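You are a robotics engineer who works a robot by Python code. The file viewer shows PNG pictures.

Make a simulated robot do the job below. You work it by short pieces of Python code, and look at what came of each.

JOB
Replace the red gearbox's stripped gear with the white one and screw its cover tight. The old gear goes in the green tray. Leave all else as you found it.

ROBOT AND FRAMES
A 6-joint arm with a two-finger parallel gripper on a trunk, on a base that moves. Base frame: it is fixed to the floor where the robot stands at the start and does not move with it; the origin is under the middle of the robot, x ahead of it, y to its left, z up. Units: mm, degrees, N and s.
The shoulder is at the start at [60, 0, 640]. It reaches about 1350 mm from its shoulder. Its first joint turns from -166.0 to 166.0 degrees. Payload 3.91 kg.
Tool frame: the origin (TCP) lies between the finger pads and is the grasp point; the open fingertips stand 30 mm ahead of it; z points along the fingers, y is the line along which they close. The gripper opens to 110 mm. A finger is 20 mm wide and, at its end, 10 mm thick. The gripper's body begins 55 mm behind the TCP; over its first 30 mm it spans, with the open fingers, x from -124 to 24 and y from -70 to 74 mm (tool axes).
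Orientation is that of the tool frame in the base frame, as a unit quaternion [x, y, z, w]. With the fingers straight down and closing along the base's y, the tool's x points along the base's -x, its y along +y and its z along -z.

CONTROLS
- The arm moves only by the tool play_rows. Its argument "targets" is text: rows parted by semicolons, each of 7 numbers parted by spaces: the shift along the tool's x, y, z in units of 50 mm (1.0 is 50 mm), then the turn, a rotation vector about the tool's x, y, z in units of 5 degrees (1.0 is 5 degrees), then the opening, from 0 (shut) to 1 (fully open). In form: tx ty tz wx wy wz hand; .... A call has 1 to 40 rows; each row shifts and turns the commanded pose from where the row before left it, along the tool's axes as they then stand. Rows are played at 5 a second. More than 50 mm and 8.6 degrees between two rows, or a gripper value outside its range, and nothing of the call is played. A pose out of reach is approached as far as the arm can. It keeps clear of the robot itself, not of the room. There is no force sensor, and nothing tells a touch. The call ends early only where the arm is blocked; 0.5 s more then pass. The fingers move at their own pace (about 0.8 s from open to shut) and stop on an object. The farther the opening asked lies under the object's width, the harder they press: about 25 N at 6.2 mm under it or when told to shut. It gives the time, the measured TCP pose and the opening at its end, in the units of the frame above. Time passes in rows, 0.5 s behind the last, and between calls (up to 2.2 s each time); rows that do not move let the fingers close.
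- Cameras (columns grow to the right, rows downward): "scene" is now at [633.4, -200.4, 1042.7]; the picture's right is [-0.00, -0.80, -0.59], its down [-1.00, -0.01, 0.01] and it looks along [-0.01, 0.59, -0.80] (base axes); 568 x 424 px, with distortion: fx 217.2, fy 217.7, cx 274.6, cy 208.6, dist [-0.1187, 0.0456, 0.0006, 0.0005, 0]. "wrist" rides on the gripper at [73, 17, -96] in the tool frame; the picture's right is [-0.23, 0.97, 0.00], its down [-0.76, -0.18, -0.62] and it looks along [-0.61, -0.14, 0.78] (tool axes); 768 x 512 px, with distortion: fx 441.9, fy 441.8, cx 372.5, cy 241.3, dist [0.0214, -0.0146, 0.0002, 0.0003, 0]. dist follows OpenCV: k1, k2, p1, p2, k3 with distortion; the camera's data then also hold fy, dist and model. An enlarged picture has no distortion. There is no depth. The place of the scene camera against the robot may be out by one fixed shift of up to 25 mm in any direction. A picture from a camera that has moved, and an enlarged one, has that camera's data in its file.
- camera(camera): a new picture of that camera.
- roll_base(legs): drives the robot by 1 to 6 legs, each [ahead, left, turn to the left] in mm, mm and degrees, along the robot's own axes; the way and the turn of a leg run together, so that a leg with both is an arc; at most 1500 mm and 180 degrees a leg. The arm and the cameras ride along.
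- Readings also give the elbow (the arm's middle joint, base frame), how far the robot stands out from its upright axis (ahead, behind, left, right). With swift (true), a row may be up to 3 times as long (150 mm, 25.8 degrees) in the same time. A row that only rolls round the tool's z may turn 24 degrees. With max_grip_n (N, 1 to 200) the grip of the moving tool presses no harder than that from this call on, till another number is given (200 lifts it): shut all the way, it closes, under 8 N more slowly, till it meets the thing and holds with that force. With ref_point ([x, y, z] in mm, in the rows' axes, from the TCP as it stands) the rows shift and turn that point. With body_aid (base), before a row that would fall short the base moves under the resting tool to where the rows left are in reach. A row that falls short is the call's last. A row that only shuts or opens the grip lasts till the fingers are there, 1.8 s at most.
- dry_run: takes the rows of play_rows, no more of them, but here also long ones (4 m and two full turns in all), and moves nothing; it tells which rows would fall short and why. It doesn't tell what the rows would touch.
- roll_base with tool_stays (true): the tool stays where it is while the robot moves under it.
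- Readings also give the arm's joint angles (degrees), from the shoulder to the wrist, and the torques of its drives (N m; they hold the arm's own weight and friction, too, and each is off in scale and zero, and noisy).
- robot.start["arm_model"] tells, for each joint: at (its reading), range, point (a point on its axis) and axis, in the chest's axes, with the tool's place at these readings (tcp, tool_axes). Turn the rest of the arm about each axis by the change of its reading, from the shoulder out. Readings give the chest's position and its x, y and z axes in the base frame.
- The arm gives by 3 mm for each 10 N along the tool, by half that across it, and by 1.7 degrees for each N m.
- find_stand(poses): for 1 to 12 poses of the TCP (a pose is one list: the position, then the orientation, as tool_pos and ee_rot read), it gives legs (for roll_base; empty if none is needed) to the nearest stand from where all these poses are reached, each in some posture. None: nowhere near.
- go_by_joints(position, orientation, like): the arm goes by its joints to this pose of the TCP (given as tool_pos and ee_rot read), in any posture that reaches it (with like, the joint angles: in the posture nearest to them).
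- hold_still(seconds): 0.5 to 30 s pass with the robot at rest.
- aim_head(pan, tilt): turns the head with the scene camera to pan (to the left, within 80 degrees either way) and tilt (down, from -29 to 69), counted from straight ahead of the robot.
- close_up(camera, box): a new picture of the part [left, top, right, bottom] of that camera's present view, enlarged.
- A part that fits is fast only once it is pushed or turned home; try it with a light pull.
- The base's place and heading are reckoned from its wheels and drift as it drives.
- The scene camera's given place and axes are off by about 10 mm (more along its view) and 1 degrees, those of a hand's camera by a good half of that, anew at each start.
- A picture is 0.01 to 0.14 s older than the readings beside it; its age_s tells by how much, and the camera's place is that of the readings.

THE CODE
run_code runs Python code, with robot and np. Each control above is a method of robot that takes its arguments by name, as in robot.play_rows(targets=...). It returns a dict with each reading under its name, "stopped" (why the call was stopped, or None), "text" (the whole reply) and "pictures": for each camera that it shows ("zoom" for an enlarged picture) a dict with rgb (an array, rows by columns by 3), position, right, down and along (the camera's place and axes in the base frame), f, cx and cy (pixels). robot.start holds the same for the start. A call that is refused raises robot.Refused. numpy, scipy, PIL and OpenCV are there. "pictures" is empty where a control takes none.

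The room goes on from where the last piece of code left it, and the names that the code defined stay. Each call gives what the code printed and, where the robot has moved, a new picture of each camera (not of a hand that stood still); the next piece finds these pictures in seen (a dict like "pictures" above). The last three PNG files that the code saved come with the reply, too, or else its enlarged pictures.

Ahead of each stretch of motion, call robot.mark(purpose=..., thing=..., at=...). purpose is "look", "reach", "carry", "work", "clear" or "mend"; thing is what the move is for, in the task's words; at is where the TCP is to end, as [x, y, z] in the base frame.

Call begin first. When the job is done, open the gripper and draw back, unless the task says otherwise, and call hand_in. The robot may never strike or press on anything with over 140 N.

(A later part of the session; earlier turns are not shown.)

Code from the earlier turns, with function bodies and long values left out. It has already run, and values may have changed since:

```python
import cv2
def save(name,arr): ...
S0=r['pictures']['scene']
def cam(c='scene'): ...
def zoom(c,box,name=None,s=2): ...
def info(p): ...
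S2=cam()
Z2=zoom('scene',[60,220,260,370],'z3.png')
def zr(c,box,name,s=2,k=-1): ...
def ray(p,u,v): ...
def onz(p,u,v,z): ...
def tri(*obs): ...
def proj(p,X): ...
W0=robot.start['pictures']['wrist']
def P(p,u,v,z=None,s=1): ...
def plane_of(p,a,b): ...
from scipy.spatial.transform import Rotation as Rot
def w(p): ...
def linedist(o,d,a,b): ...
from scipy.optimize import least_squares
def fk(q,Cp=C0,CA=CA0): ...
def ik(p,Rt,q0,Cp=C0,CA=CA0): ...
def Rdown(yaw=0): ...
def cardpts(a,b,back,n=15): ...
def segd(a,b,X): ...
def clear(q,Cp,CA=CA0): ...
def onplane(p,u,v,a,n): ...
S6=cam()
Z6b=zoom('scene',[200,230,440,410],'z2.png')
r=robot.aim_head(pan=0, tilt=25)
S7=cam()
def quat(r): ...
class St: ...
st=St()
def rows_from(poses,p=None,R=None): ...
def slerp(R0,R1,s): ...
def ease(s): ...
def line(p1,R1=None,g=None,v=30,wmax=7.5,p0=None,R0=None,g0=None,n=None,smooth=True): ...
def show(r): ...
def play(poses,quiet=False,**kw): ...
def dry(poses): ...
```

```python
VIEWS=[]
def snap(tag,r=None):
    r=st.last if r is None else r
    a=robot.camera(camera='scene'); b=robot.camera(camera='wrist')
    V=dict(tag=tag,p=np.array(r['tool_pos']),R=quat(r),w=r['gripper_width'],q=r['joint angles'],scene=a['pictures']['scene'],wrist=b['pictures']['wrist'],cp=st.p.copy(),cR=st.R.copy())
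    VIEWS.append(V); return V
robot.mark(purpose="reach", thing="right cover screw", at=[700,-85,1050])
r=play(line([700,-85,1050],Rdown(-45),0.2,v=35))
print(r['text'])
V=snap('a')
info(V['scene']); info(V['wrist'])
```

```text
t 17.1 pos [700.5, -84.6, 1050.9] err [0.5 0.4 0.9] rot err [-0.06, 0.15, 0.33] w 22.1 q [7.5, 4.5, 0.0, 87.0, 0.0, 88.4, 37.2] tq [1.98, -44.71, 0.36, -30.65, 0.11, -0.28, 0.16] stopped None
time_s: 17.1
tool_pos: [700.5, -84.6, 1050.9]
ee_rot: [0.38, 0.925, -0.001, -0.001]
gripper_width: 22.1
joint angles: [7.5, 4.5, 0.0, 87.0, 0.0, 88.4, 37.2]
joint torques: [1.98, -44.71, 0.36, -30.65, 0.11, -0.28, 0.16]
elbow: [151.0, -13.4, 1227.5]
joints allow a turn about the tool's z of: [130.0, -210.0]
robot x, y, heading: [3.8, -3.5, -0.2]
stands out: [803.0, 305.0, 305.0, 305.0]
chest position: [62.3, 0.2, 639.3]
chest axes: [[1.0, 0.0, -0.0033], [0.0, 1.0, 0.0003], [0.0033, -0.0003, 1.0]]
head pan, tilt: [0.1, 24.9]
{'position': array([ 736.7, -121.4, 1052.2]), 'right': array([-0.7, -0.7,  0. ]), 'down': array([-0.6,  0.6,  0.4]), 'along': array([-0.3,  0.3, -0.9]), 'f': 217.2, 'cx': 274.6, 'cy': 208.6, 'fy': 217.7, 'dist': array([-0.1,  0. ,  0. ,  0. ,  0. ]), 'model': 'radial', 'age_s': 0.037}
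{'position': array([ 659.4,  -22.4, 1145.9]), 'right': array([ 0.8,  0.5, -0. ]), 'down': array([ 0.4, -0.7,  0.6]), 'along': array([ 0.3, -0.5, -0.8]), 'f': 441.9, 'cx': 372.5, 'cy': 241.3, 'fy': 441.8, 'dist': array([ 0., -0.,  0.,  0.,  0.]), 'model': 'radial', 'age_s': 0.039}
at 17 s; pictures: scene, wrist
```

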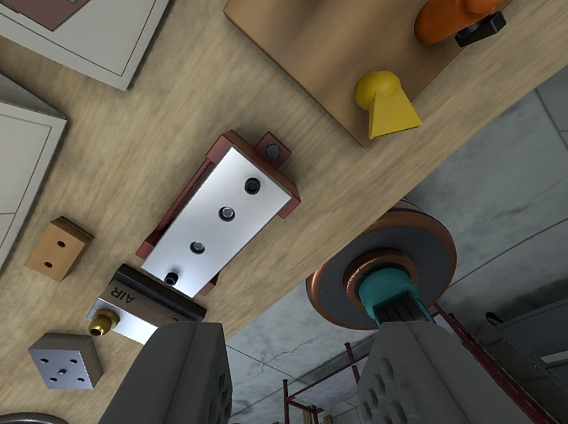

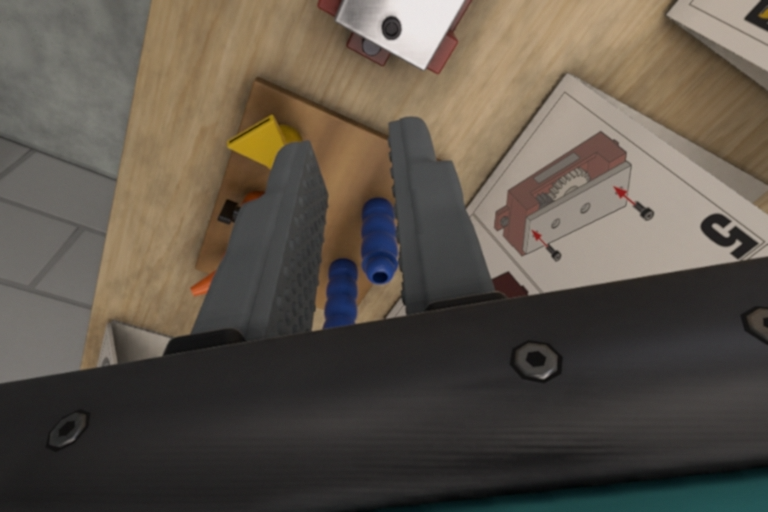

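```python
Za=zoom('scene',[130,120,320,310]); Zaw=zoom('wrist',[300,0,500,100])
VIEWS[-1]['zs']=Za; VIEWS[-1]['zw']=Zaw
robot.mark(purpose="reach", thing="right cover screw", at=[700,-85,1050])
r=robot.roll_base(legs=[[377,-416,0]],tool_stays=True); st.last=r
print(r['text'])
V=snap('b')
```

```text
time_s: 28.8
tool_pos: [704.6, -84.2, 1052.4]
ee_rot: [0.377, 0.926, -0.002, -0.002]
gripper_width: 22.1
joint angles: [-51.8, -16.7, 0.0, 107.7, 0.0, 89.1, 96.6]
joint torques: [1.17, -11.22, 0.44, -31.26, 0.05, -0.11, 0.21]
elbow: [368.0, -520.0, 1221.5]
robot x, y, heading: [382.5, -419.5, 0.4]
stands out: [426.0, 305.0, 422.0, 305.0]
chest position: [445.7, -419.8, 639.8]
chest axes: [[1.0, 0.0083, -0.0014], [-0.0083, 1.0, -0.0005], [0.0013, 0.0005, 1.0]]
head pan, tilt: [0.1, 24.9]
at 29 s; pictures: scene, wrist, 044_zoom.png, 045_zoom.png
```

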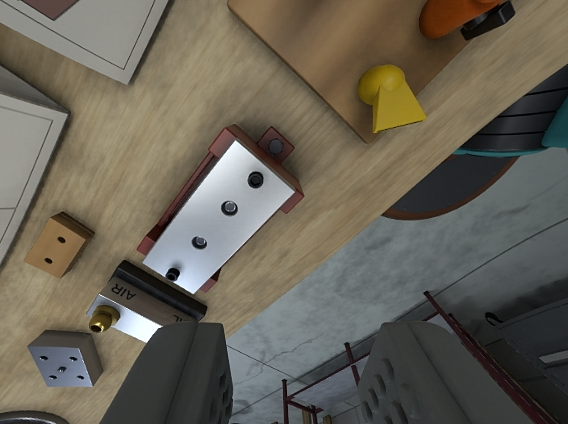

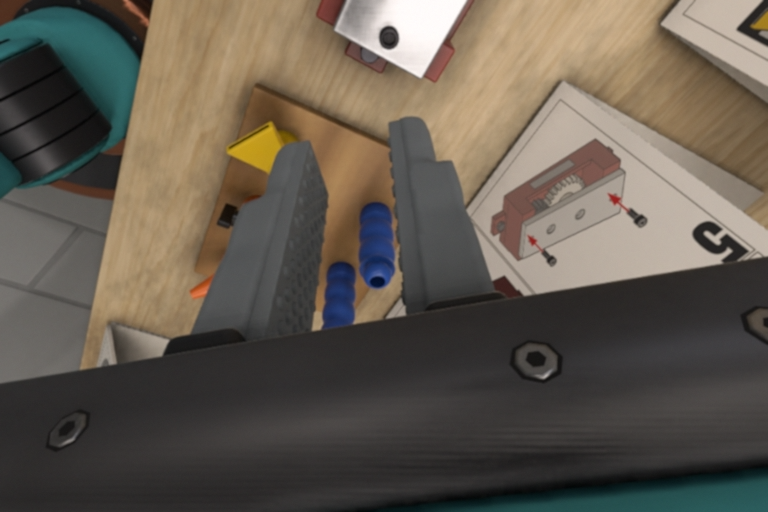

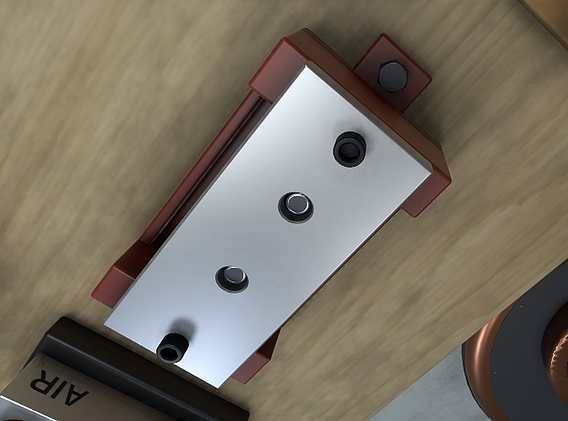

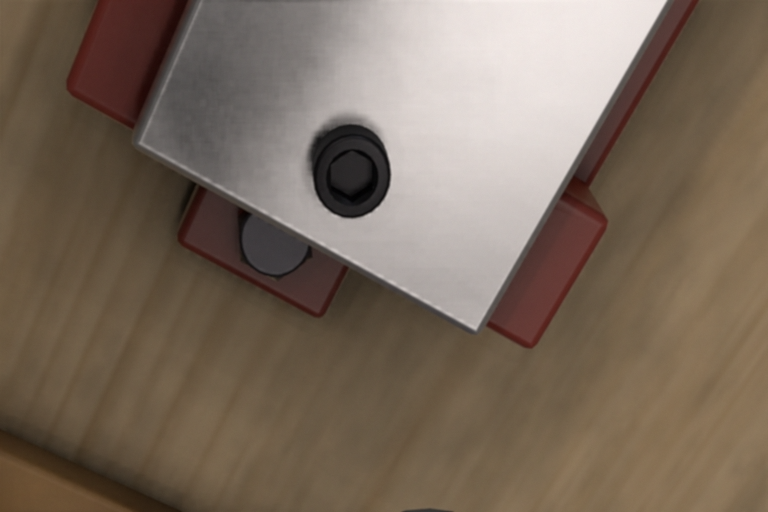

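```python
st.p=np.array(r['tool_pos']); st.R=quat(r)
Vb=VIEWS[-1]
def zbox(c,uv,half):
    W,H=(568,424) if c=='scene' else (768,512)
    hw=half; hh=half*H/W
    l=min(max(0,uv[0]-hw),W-2*hw); t=min(max(0,uv[1]-hh),H-2*hh)
    return [round(l),round(t),round(l+2*hw),round(t+2*hh)]
def up(name,z,s=2): save(name,cv2.resize(z['rgb'],None,fx=s,fy=s,interpolation=cv2.INTER_CUBIC))
Vb['zs']=zoom('scene',[130,120,320,310],'z1.png')
Vb['zsf']=zoom('scene',[130,290,470,424],'z2.png')
Vb['zw']=zoom('wrist',[250,0,520,180],'z3.png',s=1.5)
info(Vb['zs']);info(Vb['zsf']);info(Vb['zw'])
```

```text
{'position': array([ 741.7, -121.2, 1052.9]), 'right': array([-0.7, -0.7,  0. ]), 'down': array([-0.6,  0.6,  0.4]), 'along': array([-0.3,  0.3, -0.9]), 'f': 452.4, 'cx': 396.2, 'cy': 196.2, 'age_s': 0.042}
{'position': array([ 741.7, -121.2, 1052.9]), 'right': array([-0.7, -0.7,  0. ]), 'down': array([-0.6,  0.6,  0.4]), 'along': array([-0.3,  0.3, -0.9]), 'f': 335.8, 'cx': 241.7, 'cy': 60.8, 'age_s': 0.042}
{'position': array([ 663.4,  -21.3, 1147.5]), 'right': array([ 0.8,  0.5, -0. ]), 'down': array([ 0.4, -0.7,  0.6]), 'along': array([ 0.3, -0.5, -0.8]), 'f': 1259.9, 'cx': 348.6, 'cy': 685.5, 'age_s': 0.044}
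at 29 s; pictures: z1.png, z2.png, z3.png
```

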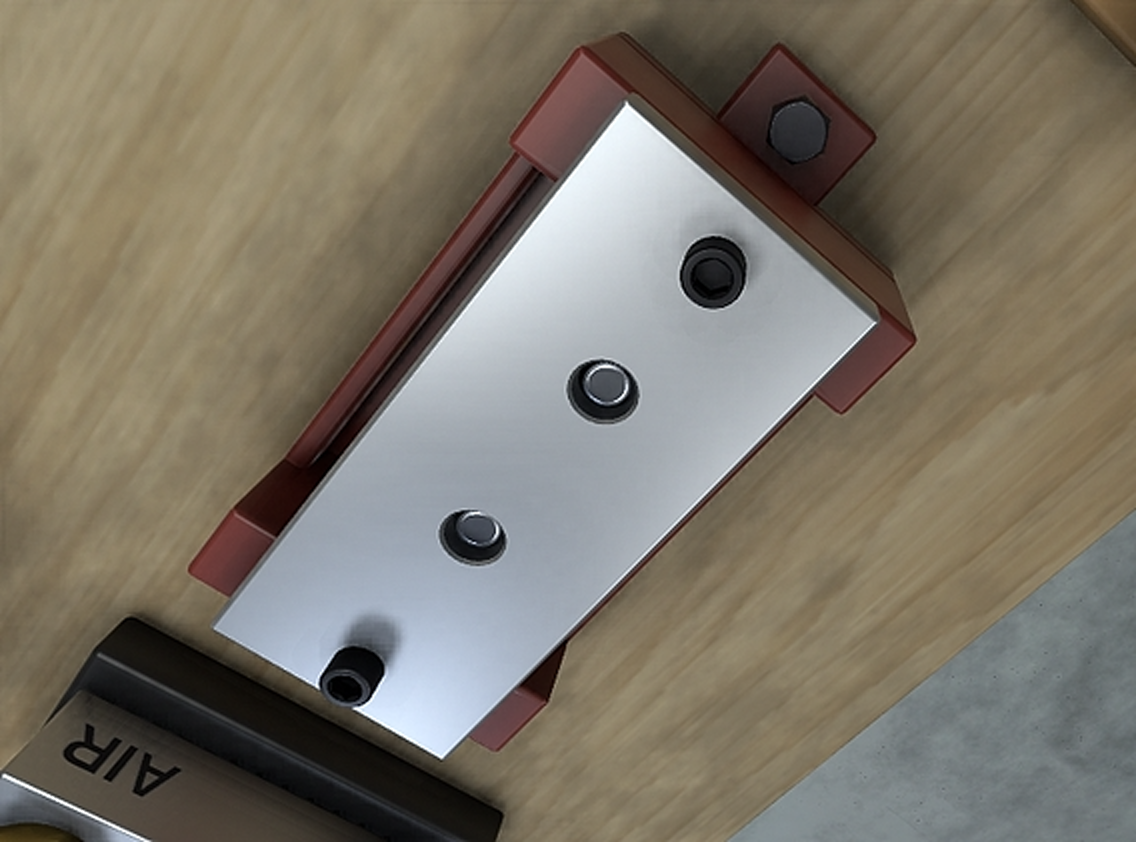

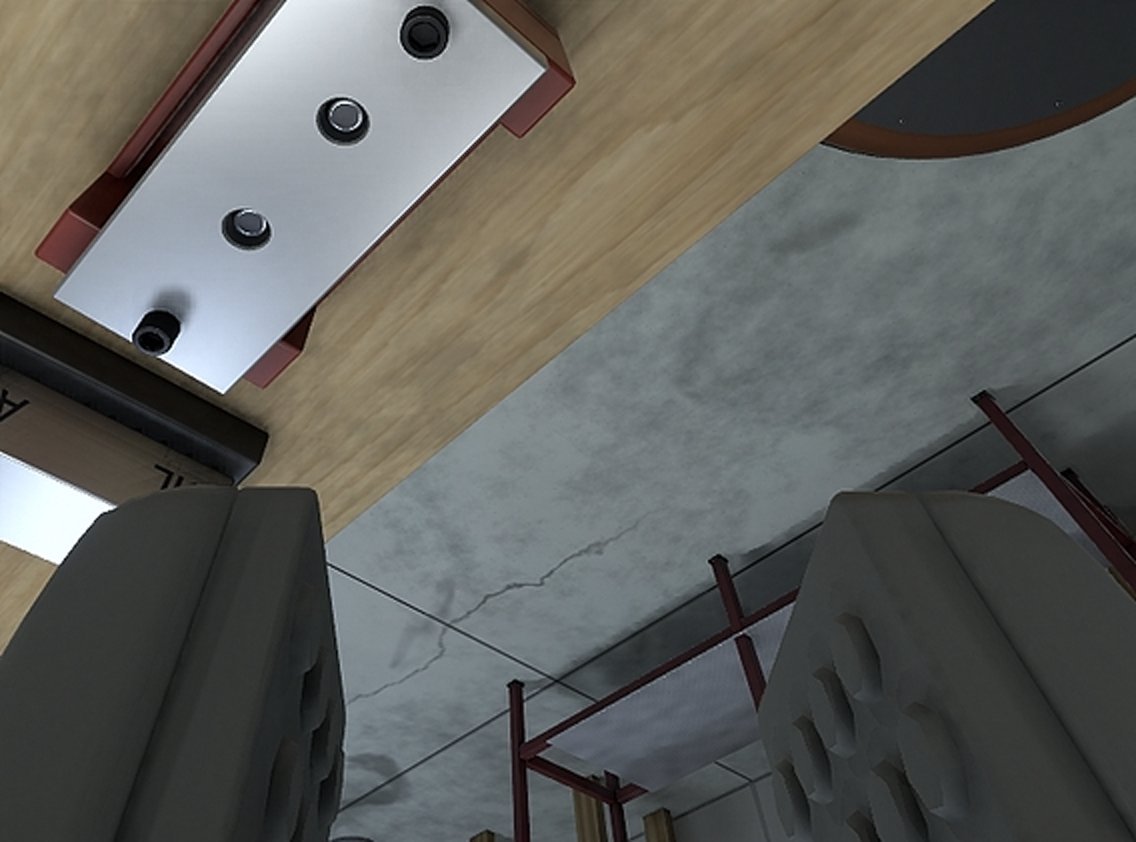

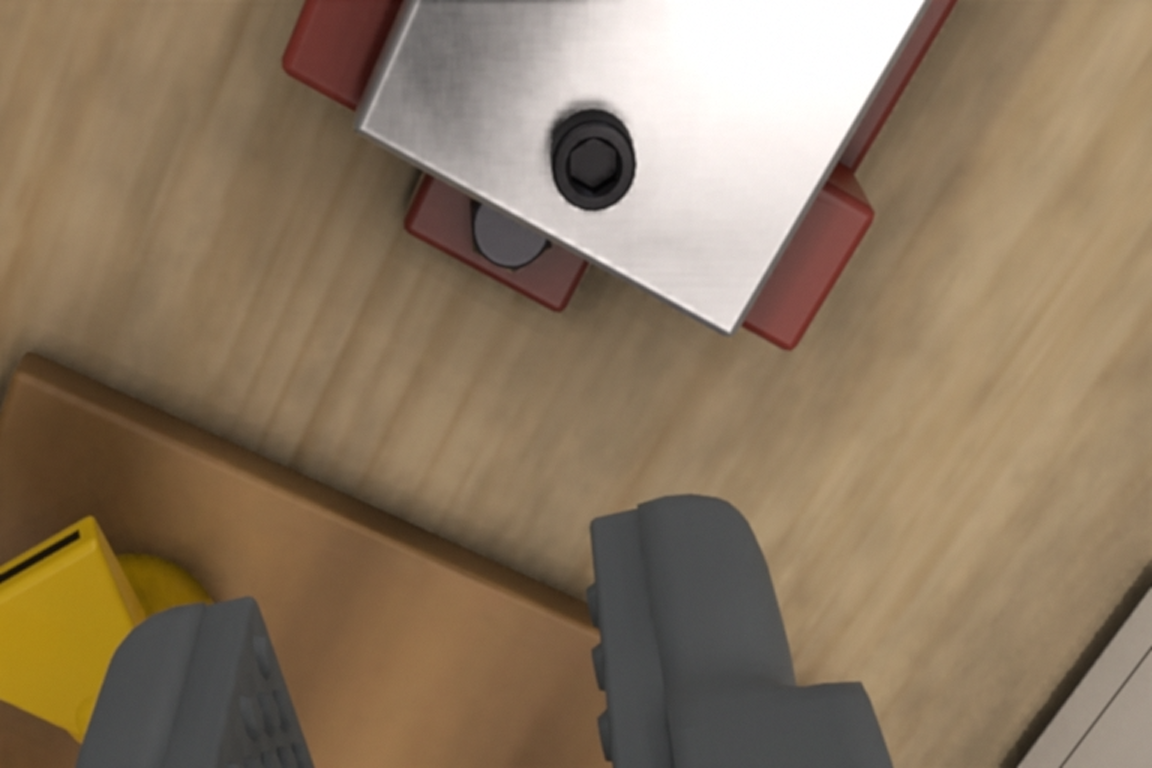

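```python
def U(u,v,s=2): return ((u+0.5)/s-0.5,(v+0.5)/s-0.5)
print(tri((Vb['zs'],*U(713,277)),(Vb['zw'],*U(593,167,1.5))))
print(tri((Vb['zs'],*U(627,102)),(Vb['zw'],*U(729,329,1.5))))
print(tri((Vb['zs'],*U(875,321)),(Vb['zw'],*U(364,127,1.5))))
X,_=tri((Vb['zs'],*U(713,277)),(Vb['zw'],*U(593,167,1.5)))
robot.mark(purpose="reach", thing="right cover screw", at=[X[0],X[1],958])
r=play(line([X[0],X[1],1000],Rdown(-108),0.2,v=20))
V=snap('c')
```

```text
(array([709.7, -72.3, 876.3]), [3.39, 3.39])
(array([743.4, -82.9, 861.5]), [4.88, 4.88])
(array([679.6, -87.2, 870.3]), [1.1, 1.1])
t 32.4 pos [709.1, -73.5, 996.7] err [-0.6 -1.2 -3.3] rot err [-0.12, -0.23, 0.18] w 22.1 q [-52.3, -15.6, 0.0, 112.4, -0.2, 83.2, 160.6] tq [1.78, -14.07, 0.69, -30.57, 0.11, -0.1, 0.17] stopped None
at 32 s; pictures: scene, wrist
```

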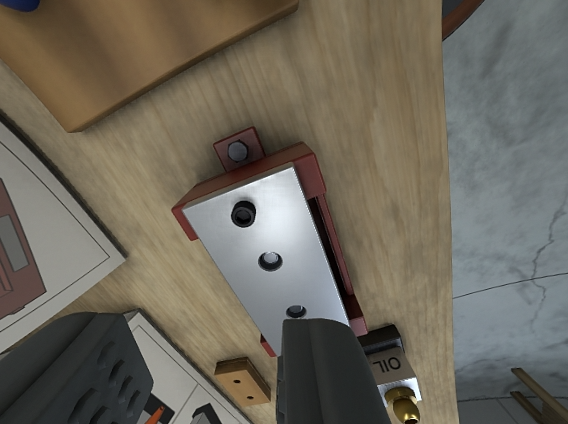

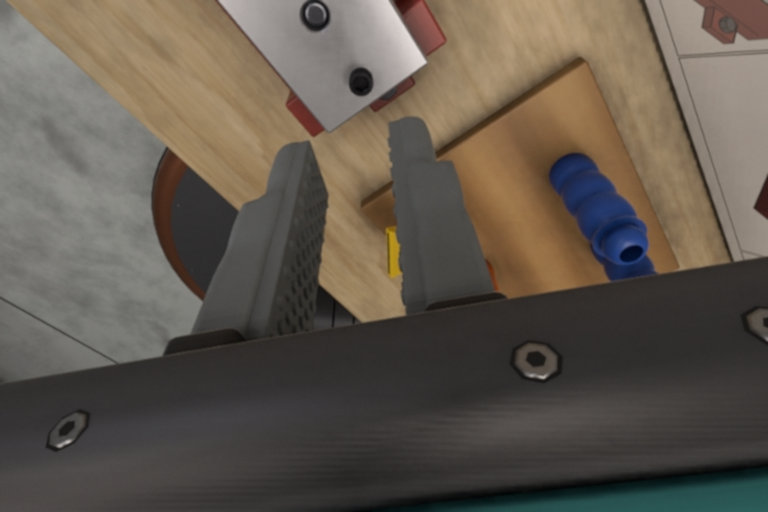

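```python
Vc=VIEWS[-1]; print(st.last['head pan, tilt'])
for V in VIEWS:
    for c in ('scene','wrist'):
        P_=V[c]; print(V['tag'],c,V['R'].T@(P_['position']-V['p']),(V['R'].T@P_['along']).round(3).tolist(),(V['R'].T@P_['right']).round(3).tolist())
Vc['zs']=zoom('scene',[150,115,380,285],'z1.png')
Vc['zsf']=zoom('scene',[100,290,320,424],'z2.png')
Vc['zw']=zoom('wrist',[230,0,500,180],'z3.png',s=1.5)
```

```text
[0.1, 24.9]
a scene [-51.6  -0.7  -1.4] [0.422, 0.002, 0.907] [0.001, -1.0, 0.002]
a wrist [ 73.1  15.1 -95. ] [-0.606, -0.144, 0.783] [-0.23, 0.973, 0.0]
b scene [-52.4  -0.6  -0.6] [0.421, 0.003, 0.907] [-0.001, -1.0, 0.004]
b wrist [ 73.6  15.7 -95. ] [-0.608, -0.141, 0.781] [-0.228, 0.974, -0.001]
c scene [-52.7  -0.4  -3.6] [0.421, -0.001, 0.907] [-0.001, -1.0, -0.0]
c wrist [ 72.4  15.  -97.3] [-0.607, -0.142, 0.782] [-0.228, 0.974, 0.001]
at 32 s; pictures: z1.png, z2.png, z3.png
```

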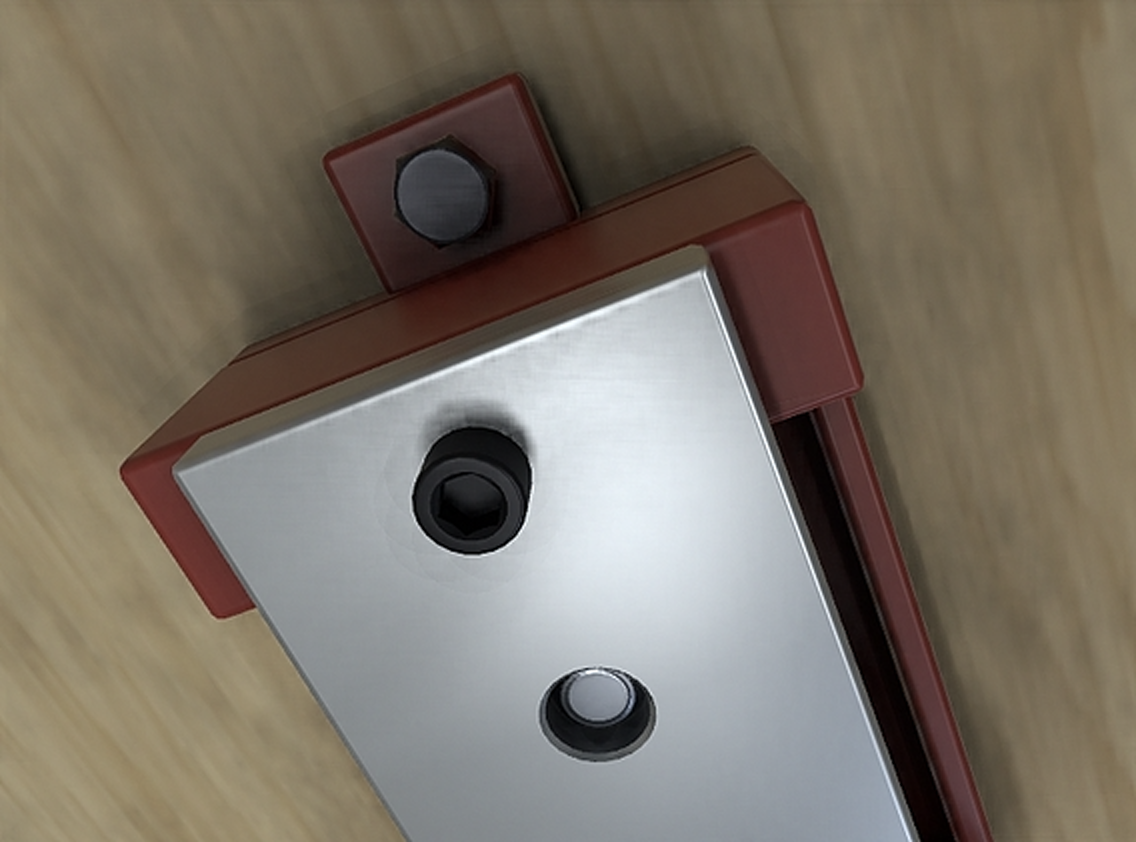

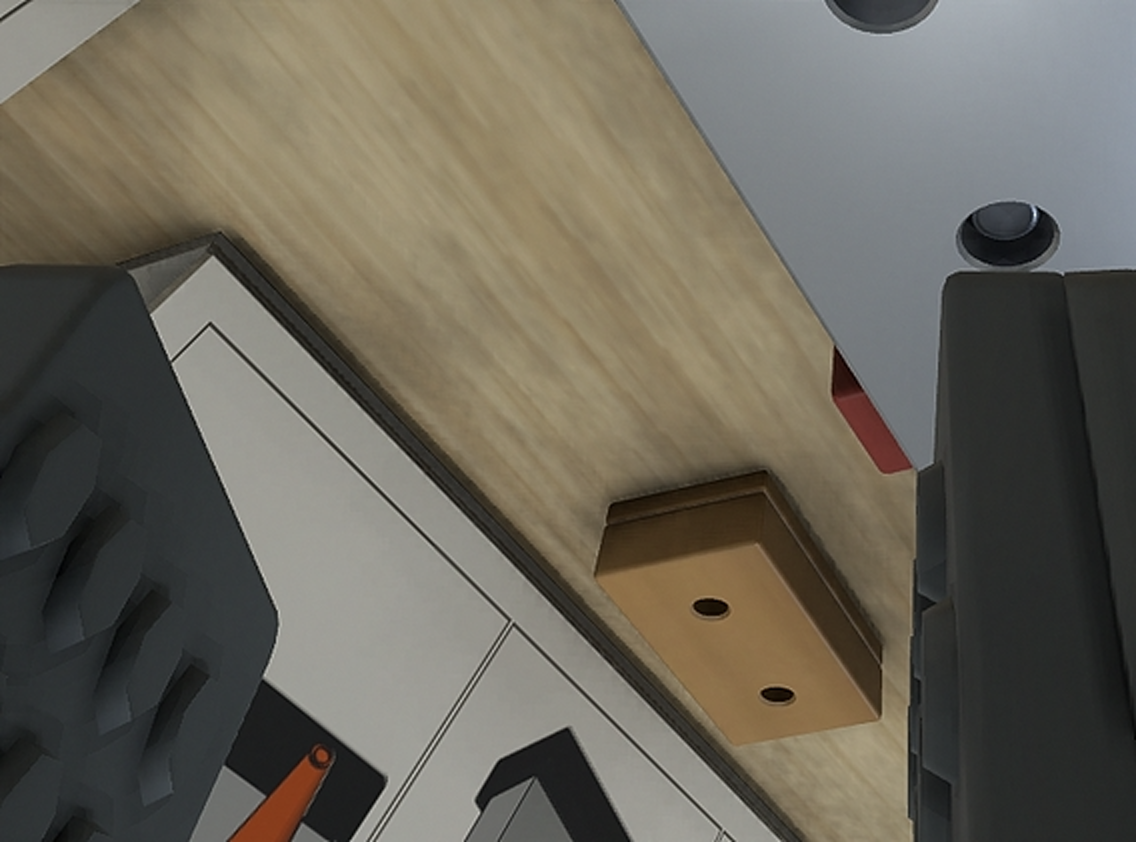

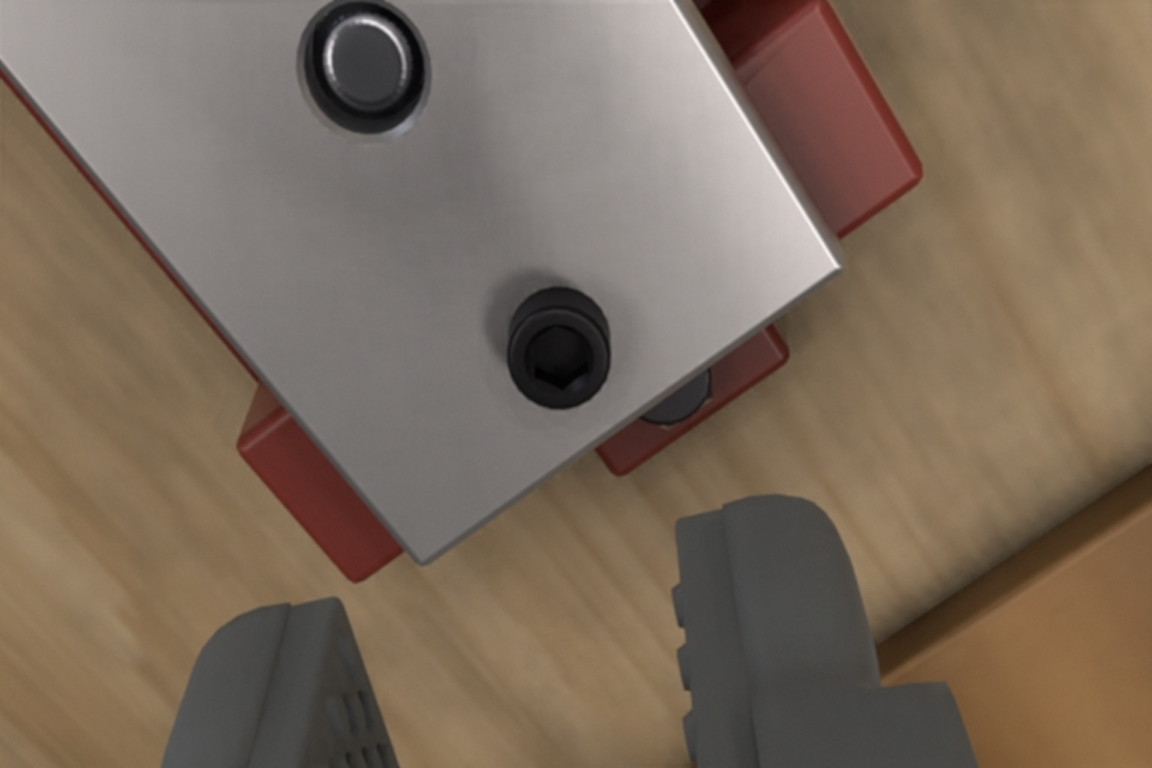

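```python
np.set_printoptions(precision=3,suppress=True)
for i in range(2):
    a=robot.camera(camera='wrist'); print(a.keys()); print(a['text']); info(a['pictures']['wrist'])
info(Vc['wrist']); info(seen['wrist']); info(Vc['scene'])
print(st.last['text'])
```

```text
dict_keys(['stopped', 'text', 'taken', 'pictures'])
taken
{'position': array([ 745.1,   -9. , 1094. ]), 'right': array([ 0.857, -0.515,  0.004]), 'down': array([-0.404, -0.669,  0.624]), 'along': array([-0.318, -0.536, -0.782]), 'f': 441.9, 'cx': 372.5, 'cy': 241.3, 'fy': 441.8, 'dist': array([ 0.021, -0.015,  0.   ,  0.   ,  0.   ]), 'model': 'radial', 'age_s': 0.029}
dict_keys(['stopped', 'text', 'taken', 'pictures'])
taken
{'position': array([ 745.1,   -9. , 1094. ]), 'right': array([ 0.857, -0.515,  0.004]), 'down': array([-0.404, -0.669,  0.624]), 'along': array([-0.318, -0.536, -0.782]), 'f': 441.9, 'cx': 372.5, 'cy': 241.3, 'fy': 441.8, 'dist': array([ 0.021, -0.015,  0.   ,  0.   ,  0.   ]), 'model': 'radial', 'age_s': 0.029}
{'position': array([ 745.1,   -9. , 1094. ]), 'right': array([ 0.857, -0.515,  0.004]), 'down': array([-0.404, -0.669,  0.624]), 'along': array([-0.318, -0.536, -0.782]), 'f': 441.9, 'cx': 372.5, 'cy': 241.3, 'fy': 441.8, 'dist': array([ 0.021, -0.015,  0.   ,  0.   ,  0.   ]), 'model': 'radial', 'age_s': 0.029}
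{'position': array([ 745.1,   -9. , 1094. ]), 'right': array([ 0.857, -0.515,  0.004]), 'down': array([-0.404, -0.669,  0.624]), 'along': array([-0.318, -0.536, -0.782]), 'f': 441.9, 'cx': 372.5, 'cy': 241.3, 'fy': 441.8, 'dist': array([ 0.021, -0.015,  0.   ,  0.   ,  0.   ]), 'model': 'radial', 'age_s': 0.029}
{'position': array([ 692.6, -123.6, 1000.3]), 'right': array([-0.952,  0.305, -0.004]), 'down': array([0.275, 0.865, 0.42 ]), 'along': array([ 0.132,  0.399, -0.907]), 'f': 217.2, 'cx': 274.6, 'cy': 208.6, 'fy': 217.7, 'dist': array([-0.119,  0.046,  0.001,  0.001,  0.   ]), 'model': 'radial', 'age_s': 0.027}
time_s: 32.4
tool_pos: [709.1, -73.5, 996.7]
ee_rot: [0.808, 0.589, 0.001, 0.002]
gripper_width: 22.1
joint angles: [-52.3, -15.6, 0.0, 112.4, -0.2, 83.2, 160.6]
joint torques: [1.78, -14.07, 0.69, -30.57, 0.11, -0.1, 0.17]
elbow: [372.9, -508.9, 1222.8]
joints allow a turn about the tool's z of: [10.0, -330.0]
robot x, y, heading: [382.5, -419.4, 0.4]
stands out: [390.0, 305.0, 435.0, 305.0]
chest position: [445.6, -419.7, 639.8]
chest axes: [[1.0, 0.0083, -0.0014], [-0.0083, 1.0, -0.0005], [0.0014, 0.0005, 1.0]]
head pan, tilt: [0.1, 24.9]
at 32 s; pictures: none, as the robot has not moved
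```

```python
np.set_printoptions(precision=2,suppress=True,linewidth=160)
Va=VIEWS[0]
def camR(P_):
    M=np.array([P_['right'],P_['down'],P_['along']]).T
    u,s,vt=np.linalg.svd(M); return u@vt
def nrm(P_,u,v):
    o,d=ray(P_,u,v); M=np.array([P_['right'],P_['down'],P_['along']]).T
    c=np.linalg.solve(M,d); return c[:2]/c[2]
T0p=np.array(robot.start['tool_pos']); T0R=Rot.from_quat(robot.start['ee_rot']).as_matrix()
MWp=T0R.T@(W0['position']-T0p); MWR=T0R.T@camR(W0)
V0=dict(tag='0',p=T0p,R=T0R,w=110.,wrist=W0,scene=S7)
MSp=T0R.T@(S7['position']-T0p); MSR=T0R.T@camR(S7)
print(MWp,MSp)
# observation list: (view tag, cam, head-local nominal pose or None, name, normalized xy, sigma)
OB=[]; VD={'0':V0,'a':Va,'b':Vb,'c':Vc}
def add(tag,c,P_,s,pts_,sig=0.0015,own=False):
    loc=(T0R.T@(P_['position']-T0p),T0R.T@camR(P_)) if own else None
    for k,(u,v) in pts_.items(): OB.append((tag,c,loc,k,nrm(P_,*U(u,v,s)),sig))
add('b','scene',Vb['zs'],2,dict(sR=(713,277),sL=(345,685),h1=(603,391),h2=(473,537),cBR=(627,101),cFR=(877,321),cBL=(214,629),cFL=(443,758),hBR=(584,46),hFR=(915,341),bolt=(798,130)),0.002)
add('b','wrist',Vb['zw'],1.5,dict(sR=(593,168),cFR=(362,127),cBR=(730,331),hFR=(283,66),hBR=(791,348)),0.001)
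add('c','scene',Vc['zs'],2,dict(sR=(470,505),h1=(597,714),cBR=(175,473),cFR=(705,267),hBR=(122,470),hFR=(804,203),bolt=(441,195)),0.002)
add('c','scene',Vc['zsf'],2,dict(h2=(1008,235),b1=(710,607),b2=(777,695)),0.002)
add('c','wrist',Vc['zw'],1.5,dict(sR=(559,359),h1=(364,66),cFR=(423,563),cBR=(839,268),hFR=(357,581),hBR=(921,176)),0.001)
add('a','scene',Va['zs'],1,dict(sR=(349,151),sL=(168,353),h1=(296,207),h2=(232,279),cBR=(306,64),cFR=(432,173),cBL=(104,325),cFL=(219,387),bolt=(392,77)),0.003)
add('a','wrist',Va['zw'],1,dict(sR=(352,177),cFR=(139,145),cBR=(476,330),hFR=(68,88),hBR=(530,347)),0.001)
add('0','scene',Z2,2,dict(sR=(598,462),sL=(153,530),h1=(496,484),h2=(336,508),cFR=(655,661),cBR=(713,283),cFL=(101,702),cBL=(211,387),b1=(296,142),b2=(214,162),bolt=(891,467)),0.004,True)
add('0','scene',Z6b,2,dict(sR=(733,346),sL=(380,404),h1=(630,367),h2=(501,388),cFR=(848,513),cBR=(765,196),cFL=(380,521),cBL=(370,305),b1=(324,134),b2=(276,157),bolt=(955,342)),0.004,True)
add('0','scene',S0,2.5,dict(sR=(599,269),sL=(425,355),cFR=(638,346),cBR=(634,191),b1=(418,240),b2=(390,259)),0.005,True)
add('a','wrist',Va['wrist'],1,dict(blue=(379,274)),0.003); add('b','wrist',Vb['wrist'],1,dict(blue=(377,281)),0.003); add('c','wrist',Vc['wrist'],1,dict(blue=(631,252)),0.003)
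add('0','scene',S2,1,dict(blue=(283,179)),0.006,True); add('0','scene',S6,1,dict(blue=(490,146)),0.006,True)
add('b','scene',Vb['scene'],1,dict(b1=(61,240),b2=(48,261)),0.005); add('a','scene',Va['scene'],1,dict(b1=(61,244),b2=(48,264)),0.005)
# fingertip corners F<sx><sy>
add('b','scene',Vb['zsf'],2,{'F-+':(316,489),'F--':(833,493),'F+-':(759,715)},0.004)
add('c','scene',Vc['zsf'],2,{'F-+':(130,268),'F++':(278,620),'F--':(945,273)},0.004)
add('c','wrist',Vc['zw'],1.5,{'F+-':(339,598),'F++':(676,521)},0.0015)
add('c','wrist',Vc['wrist'],1,{'F--':(328,196)},0.004)
add('0','wrist',W0,1,{'F+-':(170,172),'F++':(547,87),'F--':(200,221),'F-+':(546,150)},0.004)
def view_prior(V):
    R=camR(V['wrist'])@MWR.T; return V['wrist']['position']-R@MWp,R
def rv(x): return Rot.from_rotvec(np.radians(x)).as_matrix()
def BA(verbose=True):
    global CAL
    tags=sorted({o[0] for o in OB}); names=sorted({o[3] for o in OB if o[3][0]!='F'})
    pri={t:view_prior(VD[t]) for t in tags}
    def unpack(x):
        c=dict(mw=x[0:6],ms=x[6:12],d=x[12:15],drift=x[15:18],fx=x[18],fy=x[19])
        c['v']={t:x[20+6*i:26+6*i] for i,t in enumerate(tags)}; o=20+6*len(tags)
        c['X']={n:x[o+3*i:o+3*i+3] for i,n in enumerate(names)}; return c
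    def pose(c,t):
        p,R=pri[t]; e=c['v'][t]; p=p+e[:3]; R=rv(e[3:])@R
        if t in ('0','a'):
            D=rv([0,0,c['drift'][2]]); c0=np.array([700,-85,0.]); p=D@(p-c0)+c0+np.r_[c['drift'][:2],0]; R=D@R
        return p,R
    def res(x):
        c=unpack(x); out=[]; T={t:pose(c,t) for t in tags}; Rw=MWR@rv(c['mw'][3:]); Rs=rv(c['ms'][3:])
        for t,cm,loc,n,xy,sig in OB:
            p,R=T[t]
            if cm=='wrist': cp=p+R@(MWp+c['mw'][:3]); cR=R@Rw
            else:
                lp,lR=loc if loc else (MSp,MSR); cp=p+R@(lp+lR@c['ms'][:3])+c['d']; cR=R@lR@Rs
            if n[0]=='F':
                sx=1 if n[1]=='+' else -1; sy=1 if n[2]=='+' else -1
                X=p+R@np.array([sx*c['fx'],sy*(VD[t]['w']/2+c['fy']),30.])
            else: X=c['X'][n]
            q=cR.T@(X-cp); out+=list((q[:2]/q[2]-xy)/sig)
        out+=list(c['mw']/[6,6,6,.7,.7,.7])+list(c['ms']/[10,10,12,1.2,1.2,1.2])+list(c['d']/20)+list(c['drift']/[10,10,1])+[(c['fx']-7)/3,c['fy']/1.5]
        for t in tags: out+=list(c['v'][t]/[.6,.6,.6,.12,.12,.12])
        return np.array(out)
    x0=np.zeros(20+6*len(tags)+3*len(names)); x0[18]=7
    old=globals().get('CAL')
    for i,n in enumerate(names): x0[20+6*len(tags)+3*i:][:3]=old['X'][n] if old and n in old['X'] else INIT.get(n,[715,-50,905])
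    if old: x0[:20]=np.r_[old['mw'],old['ms'],old['d'],old['drift'],old['fx'],old['fy']]
    s=least_squares(res,x0,loss='soft_l1',f_scale=2,x_scale='jac')
    CAL=unpack(s.x); CAL['T']={t:pose(CAL,t) for t in tags}
    sd=unpack(np.sqrt(np.diag(np.linalg.inv(s.jac.T@s.jac))))
    if verbose:
        for k in ('mw','ms','d','drift','fx','fy'): print(k,np.round(CAL[k],2),'+-',np.round(sd[k],2))
        for t in tags: print(t,CAL['v'][t])
        for n in names: print(n,CAL['X'][n],sd['X'][n])
        rr=s.fun[:2*len(OB)].reshape(-1,2); print('rms',np.sqrt((rr**2).mean()))
        for o,e in zip(OB,rr):
            if np.abs(e).max()>2.5: print('outlier',o[0],o[1],o[3],e)
INIT=dict(b1=[790,100,880],b2=[790,130,880],blue=[770,-195,940])
BA()
```

```text
[ 72.89  17.1  -95.65] [-53.3    0.4   -1.21]
mw [-11.32   0.87   5.7    0.09   0.4    0.32] +- [0.61 0.41 0.55 0.23 0.15 0.16]
ms [ 3.9   3.15  4.42  0.17  0.85 -0.8 ] +- [0.17 0.47 0.6  0.14 0.12 0.08]
d [-2.27 13.78 -7.84] +- [0.15 0.12 0.74]
drift [ 5.52 -3.03  0.39] +- [0.79 0.77 0.16]
fx 9.37 +- 0.1
fy 0.75 +- 0.09
0 [ 0.22 -0.23  0.1   0.02 -0.05 -0.03]
a [-0.2   0.22  0.35 -0.01 -0.   -0.02]
b [-0.46  0.44 -0.56  0.02  0.05  0.02]
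c [ 0.44 -0.43  0.07  0.01  0.01 -0.02]
b1 [794.61 120.18 873.73] [1.28 2.55 1.66]
b2 [792.96 155.29 874.12] [1.36 3.1  1.77]
blue [ 776.79 -185.48  941.43] [0.81 0.78 0.95]
bolt [711.48 -91.05 871.29] [0.58 0.61 1.03]
cBL [724.76  45.63 906.96] [0.68 2.56 2.11]
cBR [735.55 -79.26 906.2 ] [0.54 0.55 0.59]
cFL [674.81  42.72 905.52] [0.91 1.97 1.63]
cFR [685.61 -83.42 906.24] [0.54 0.56 0.61]
h1 [707.47 -42.41 906.03] [0.55 0.57 0.59]
h2 [704.18  -4.24 905.93] [0.58 0.95 0.89]
hBR [745.56 -78.54 897.71] [0.56 0.57 0.67]
hFR [675.45 -84.33 897.7 ] [0.56 0.57 0.74]
sL [701.13  34.54 911.78] [0.7  1.57 1.29]
sR [709.74 -71.24 912.28] [0.53 0.54 0.55]
rms 0.4472635512128719
at 32 s; pictures: none, as the robot has not moved
```

```python
def campose(c,p,R):
    if c=='wrist': return p+R@(MWp+CAL['mw'][:3]), R@MWR@rv(CAL['mw'][3:])
    return p+R@(MSp+MSR@CAL['ms'][:3])+CAL['d'], R@MSR@rv(CAL['ms'][3:])
def vpose(V):
    return CAL['T'][V['tag']] if V['tag'] in CAL['T'] else view_prior(V)
def fix(V,P_,c=None):
    if c is None: c='wrist' if P_['rgb'].shape[1]==768 else 'scene'
    cp,cR=campose(c,*vpose(V)); Q=dict(P_); Q.update(position=cp,right=cR[:,0],down=cR[:,1],along=cR[:,2]); return Q
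def snap(tag,r=None):
    r=st.last if r is None else r
    a=robot.camera(camera='scene'); b=robot.camera(camera='wrist')
    V=dict(tag=tag,p=np.array(r['tool_pos']),R=quat(r),w=r['gripper_width'],q=r['joint angles'],scene=a['pictures']['scene'],wrist=b['pictures']['wrist'],cp=st.p.copy(),cR=st.R.copy())
    VIEWS.append(V); VD[tag]=V
    p,R=view_prior(V); print('view',tag,'cam-based tool',p,'minus cmd',p-st.p,'rot',np.degrees(Rot.from_matrix(R@st.R.T).as_rotvec()))
    return V
def zat(V,c,X,half,name=None,s=2,marks=None):
    uv=proj(fix(V,V[c],c),X)[0]; z=zoom(c,zbox(c,uv,half))
    if name: draw(V,z,name,s,marks)
    return z
def draw(V,z,name,s=2,marks=None,gamma=1.0):
    im=cv2.resize(z['rgb'],None,fx=s,fy=s,interpolation=cv2.INTER_CUBIC)
    if gamma!=1: im=(255*(im/255.)**gamma).astype(np.uint8)
    im=np.ascontiguousarray(im)
    for m in (marks or []):
        uv=(proj(fix(V,z),np.array(m,float))+0.5)*s-0.5
        if len(uv)==1: cv2.drawMarker(im,tuple(int(round(a)) for a in uv[0]),(0,255,0),cv2.MARKER_CROSS,12,1)
        else: cv2.polylines(im,[np.round(uv*16).astype(np.int32)],False,(0,255,0),1,cv2.LINE_AA,4)
    save(name,im); return im
def circ(c,r,n=48,R=np.eye(3)):
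    a=np.linspace(0,2*np.pi,n+1); return np.array(c)+(R@np.stack([r*np.cos(a),r*np.sin(a),0*a])).T
sR=CAL['X']['sR'].copy()
robot.mark(purpose="reach", thing="right cover screw", at=[sR[0],sR[1],937])
r=play(line([sR[0],sR[1],952],Rdown(-108),0.2,v=12))
V=snap('d')
V['zs']=zat(V,'scene',sR,110,'z1.png',marks=[[sR],circ(sR,5)])
V['zw']=zat(V,'wrist',sR,135,'z2.png',s=1.5,marks=[[sR],circ(sR,5)])
```

```text
t 34.1 pos [709.2, -72.2, 950.6] err [-0.54 -0.96 -1.4 ] rot err [-0.12, -0.23, 0.18] w 22.1 q [-52.4, -15.1, 0.0, 117.0, -0.2, 78.1, 160.6] tq [1.11, -15.33, 0.31, -30.53, 0.03, 0.03, 0.24] stopped None
view d cam-based tool [708.01 -72.83 949.25] minus cmd [-1.73 -1.58 -2.75] rot [-0.01 -0.01  0.25]
at 34 s; pictures: scene, wrist, z1.png, z2.png
```

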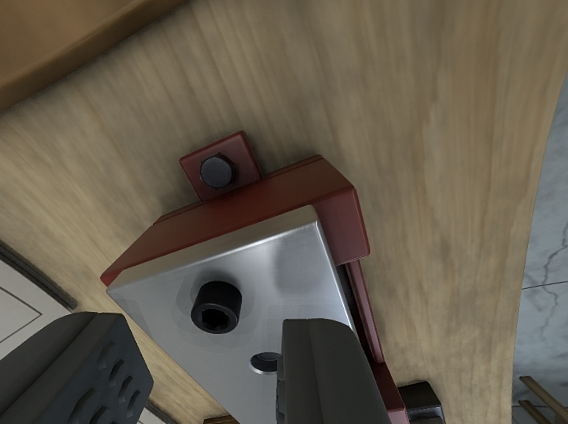

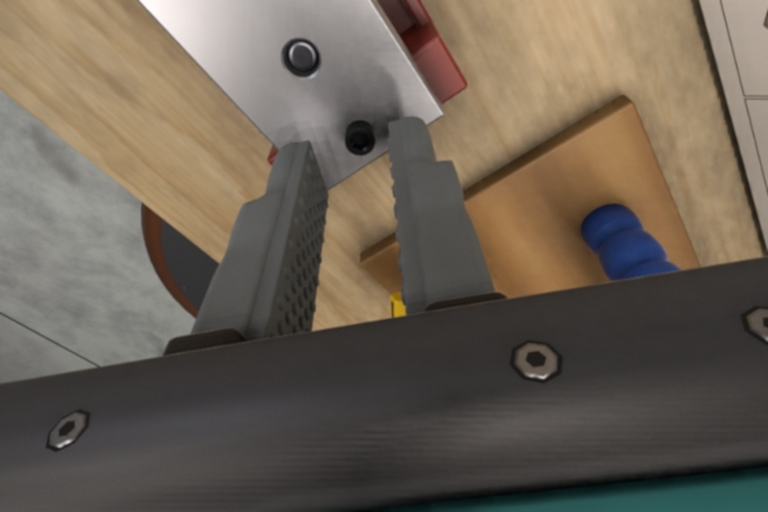

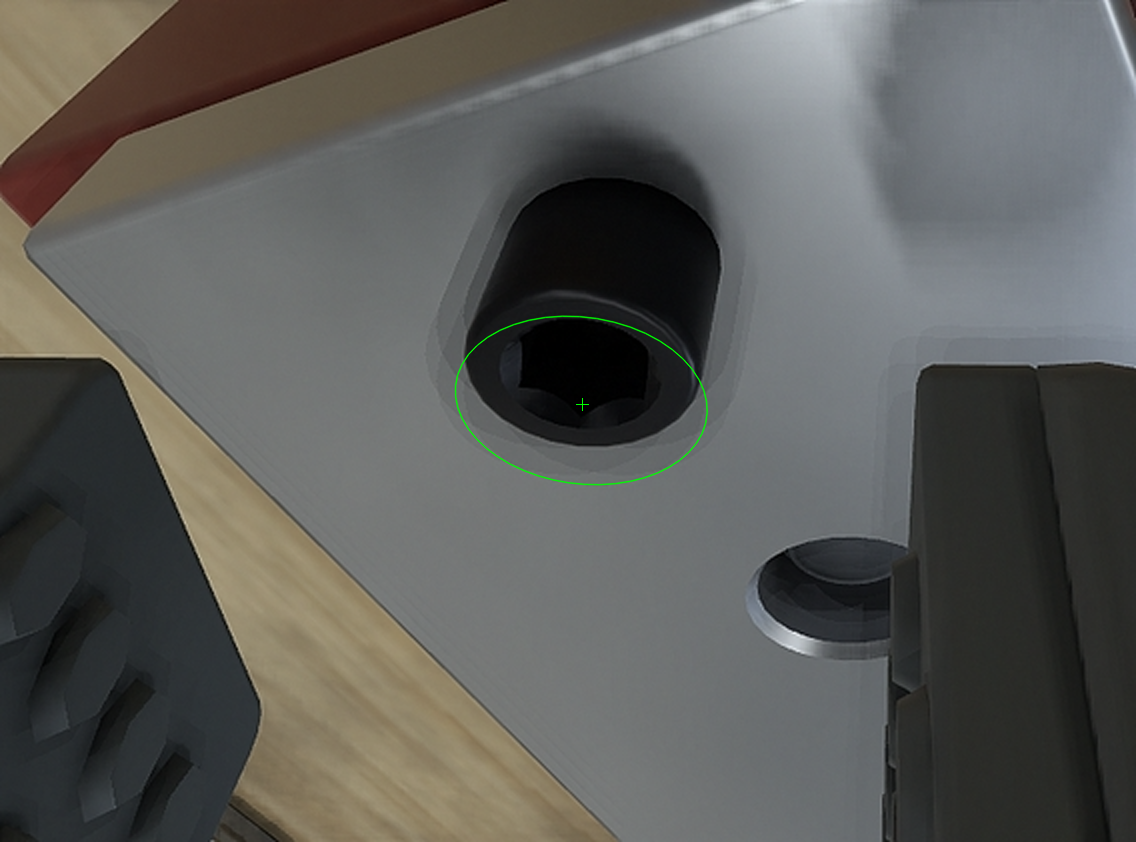

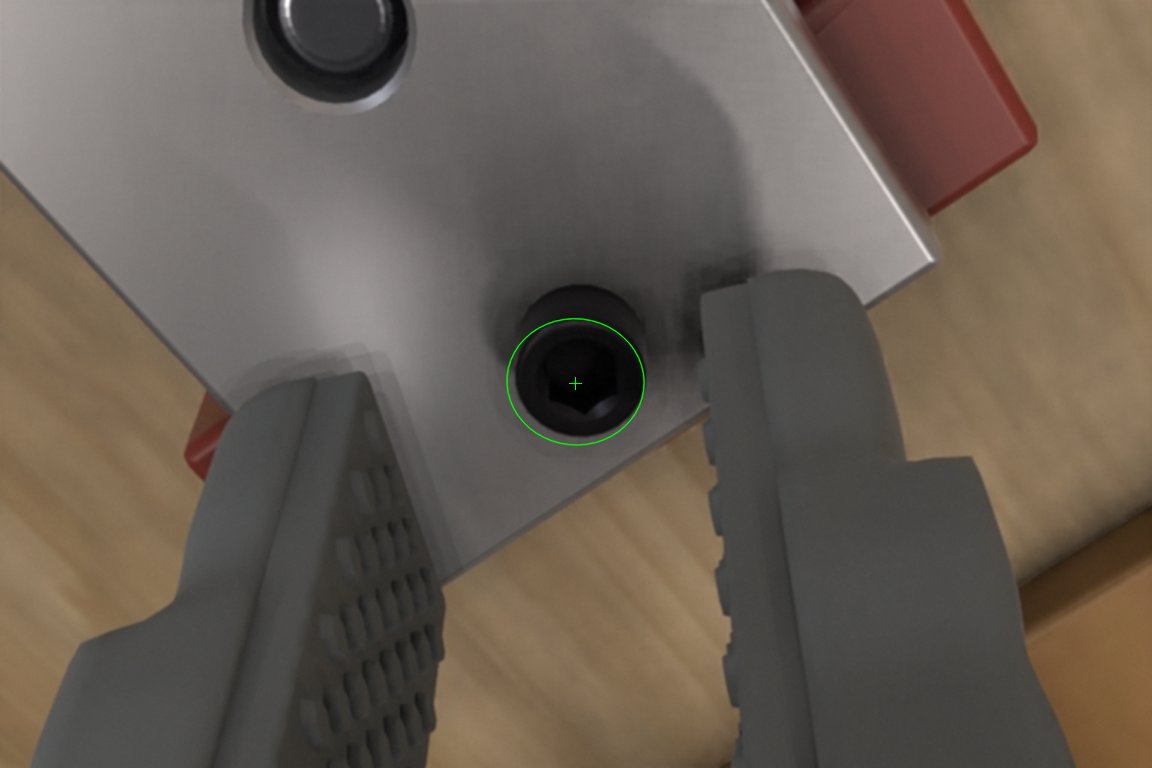

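```python
Vd=VD['d']
add('d','scene',Vd['zs'],2,dict(sR=(582,371),cBR=(28,247)),0.002)
add('d','scene',Vd['scene'],1,dict(cFR=(318,220),hFR=(355,187),hBR=(101,278),bolt=(216,172)),0.005)
add('d','wrist',Vd['zw'],1.5,dict(sR=(580,380),cBR=(934,260),hBR=(1036,138),h1=(330,26)),0.001)
add('d','scene',Vd['zs'],2,{'F-+':(112,360),'F++':(261,712),'F--':(922,367)},0.004)
BA()
from scipy.ndimage import map_coordinates, gaussian_filter
from scipy.spatial import ConvexHull
def toolcam(V,z,c=None):
    # picture with camera pose in the TOOL frame
    if c is None: c='wrist' if z['rgb'].shape[1]==768 else 'scene'
    p,R=vpose(V); cp,cR=campose(c,p,R); Q=dict(z); cR=R.T@cR
    Q.update(position=R.T@(cp-p),right=cR[:,0],down=cR[:,1],along=cR[:,2]); return Q
def headpts(c,r,h,ax=np.array([0,0,1.])):
    # c = centre of top face in tool frame, ax points down the screw
    e1=np.cross([0,1,0],ax);e1/=np.linalg.norm(e1);e2=np.cross(ax,e1);Rm=np.array([e1,e2,ax]).T
    return np.vstack([circ(c,r-0.45,72,Rm),circ(c+0.45*ax,r,72,Rm),circ(c+h*ax,r,72,Rm)])
def hull(Q,X):
    uv=proj(Q,X); H=ConvexHull(uv); return uv[H.vertices],H.equations
def edgepts(Q,X,rng,sign=1,minstep=25):
    g=gaussian_filter(Q['rgb'].astype(float).mean(2),0.8); poly,_=hull(Q,X); poly=np.vstack([poly,poly[:1]])
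    L=np.r_[0,np.cumsum(np.linalg.norm(np.diff(poly,axis=0),axis=1))]; s=np.linspace(0,L[-1],90,endpoint=False)
    f=lambda s:np.stack([np.interp(s%L[-1],L,poly[:,0]),np.interp(s%L[-1],L,poly[:,1])],1)
    P_=f(s); T=f(s+2)-f(s-2); T/=np.linalg.norm(T,axis=1)[:,None]; N=np.stack([T[:,1],-T[:,0]],1)
    t=np.arange(-rng,rng+.01,0.25); out=[]
    for p_,n_ in zip(P_,N):
        xy=p_+np.outer(t,n_)
        if xy.min()<0 or xy[:,0].max()>g.shape[1]-1 or xy[:,1].max()>g.shape[0]-1: continue
        pr=map_coordinates(g,[xy[:,1],xy[:,0]],order=1); dg=sign*(pr[8:]-pr[:-8]); i=np.argmax(dg)
        if dg[i]>minstep: out.append(xy[i+4])
    return np.array(out)
def fit_head(V,zs,c0,r=4.7,h=6.0,free=False,rngmm=2.0,minstep=15):
    Qs=[toolcam(V,z) for z in zs]; x=np.r_[c0,r,h]
    for it in range(3):
        E=[];S=[]
        for Q in Qs:
            sc=Q['f']/((x[:3]-Q['position'])@Q['along']); S.append(sc)
            E.append(edgepts(Q,headpts(x[:3],x[3],x[4]),max(4,sc*rngmm/(1+it)),minstep=minstep))
        def res(y):
            out=[]
            for Q,e,sc in zip(Qs,E,S):
                if len(e)==0: continue
                _,eq=hull(Q,headpts(y[:3],y[3],y[4])); out.append((e@eq[:,:2].T+eq[:,2]).max(1)/sc)
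            out.append((y[3:]-[r,h])*(0.01 if free else 30)); return np.concatenate(out)
        s=least_squares(res,x,loss='cauchy',f_scale=0.06,diff_step=None,x_scale=1); x=s.x
    print('head in tool',x,'n',[len(e) for e in E],'med res',np.median(np.abs(s.fun)).round(3))
    return x
p,R=vpose(Vd); c0=R.T@(CAL['X']['sR']-p); print(c0)
x=fit_head(Vd,[Vd['zs'],Vd['zw']],c0,free=True)
```

```text
mw [-11.88   0.68   5.41   0.34   0.4    0.34] +- [0.5  0.36 0.51 0.18 0.14 0.15]
ms [ 3.87  3.41  4.53  0.24  0.86 -0.79] +- [0.15 0.44 0.6  0.13 0.11 0.08]
d [-2.27 13.72 -7.93] +- [0.13 0.11 0.72]
drift [ 5.58 -3.36  0.42] +- [0.72 0.72 0.16]
fx 9.29 +- 0.08
fy 0.69 +- 0.08
0 [ 0.14 -0.27  0.03  0.01 -0.02 -0.02]
a [-0.12  0.26  0.31 -0.02 -0.01 -0.03]
b [-0.35  0.23 -0.58 -0.    0.03  0.04]
c [ 0.38 -0.69 -0.34  0.03  0.02  0.01]
d [-0.05  0.4   0.58 -0.02 -0.01 -0.06]
b1 [794.96 121.07 872.54] [1.2  2.47 1.56]
b2 [793.28 156.35 872.9 ] [1.28 3.02 1.67]
blue [ 776.84 -185.7   940.74] [0.73 0.71 0.89]
bolt [711.48 -91.19 870.49] [0.45 0.49 0.89]
cBL [724.76  46.09 906.05] [0.58 2.51 2.07]
cBR [735.64 -79.36 905.45] [0.41 0.44 0.45]
cFL [674.67  42.97 904.73] [0.83 1.92 1.6 ]
cFR [685.49 -83.55 905.46] [0.41 0.45 0.5 ]
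h1 [707.44 -42.62 905.64] [0.41 0.46 0.49]
h2 [704.16  -4.16 905.22] [0.46 0.87 0.82]
hBR [745.74 -78.52 896.88] [0.43 0.46 0.51]
hFR [675.36 -84.41 897.03] [0.43 0.46 0.59]
sL [701.07  34.75 911.06] [0.59 1.51 1.24]
sR [709.75 -71.34 911.74] [0.39 0.43 0.43]
rms 0.5006246590298626
[ 1.6   1.35 38.09]
head in tool [ 1.71  1.4  37.96  4.84  6.01] n [90, 70] med res 0.023
at 34 s; pictures: none, as the robot has not moved
```

```python
def hold(n,g=None): return [(st.p.copy(),st.R.copy(),st.g if g is None else g)]*n
def spin(deg,step=20,dz=0,g=None,p0=None,R0=None,smooth=False):
    # deg>0: clockwise seen from above (about tool z)
    p0=st.p if p0 is None else p0; R0=st.R if R0 is None else R0; g=st.g if g is None else g
    n=int(np.ceil(abs(deg)/step)); return [(p0+np.array([0,0,dz*i/n]),R0@rv([0,0,deg*i/n]),g) for i in range(1,n+1)]
robot.mark(purpose="reach", thing="right cover screw", at=[709.7,-71.3,936.5])
tgt=st.p+st.R@np.array([1.7,1.4,13.1])
r=play(line(tgt,None,0.2,n=4)+[(tgt,st.R,0.0)])
V=snap('e')
V['zs']=zat(V,'scene',CAL['X']['sR'],110,'z1.png')
V['zw']=zat(V,'wrist',CAL['X']['sR'],70,None); draw(V,V['zw'],'z2.png',1.5,gamma=0.6)
```

```text
t 35.6 pos [712.3, -71.9, 936.5] err [ 0.7  -1.84 -2.4 ] rot err [0.23, -0.12, 0.18] w 8.5 q [-52.2, -14.9, 0.0, 118.1, -0.1, 76.4, 160.4] tq [0.65, -16.02, 0.08, -30.61, 0.29, 0.05, 0.19] stopped None
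view e cam-based tool [710.74 -71.71 937.28] minus cmd [-0.86 -1.65 -1.62] rot [ 0.33 -0.14  0.17]
at 36 s; pictures: scene, wrist, z1.png, z2.png
```

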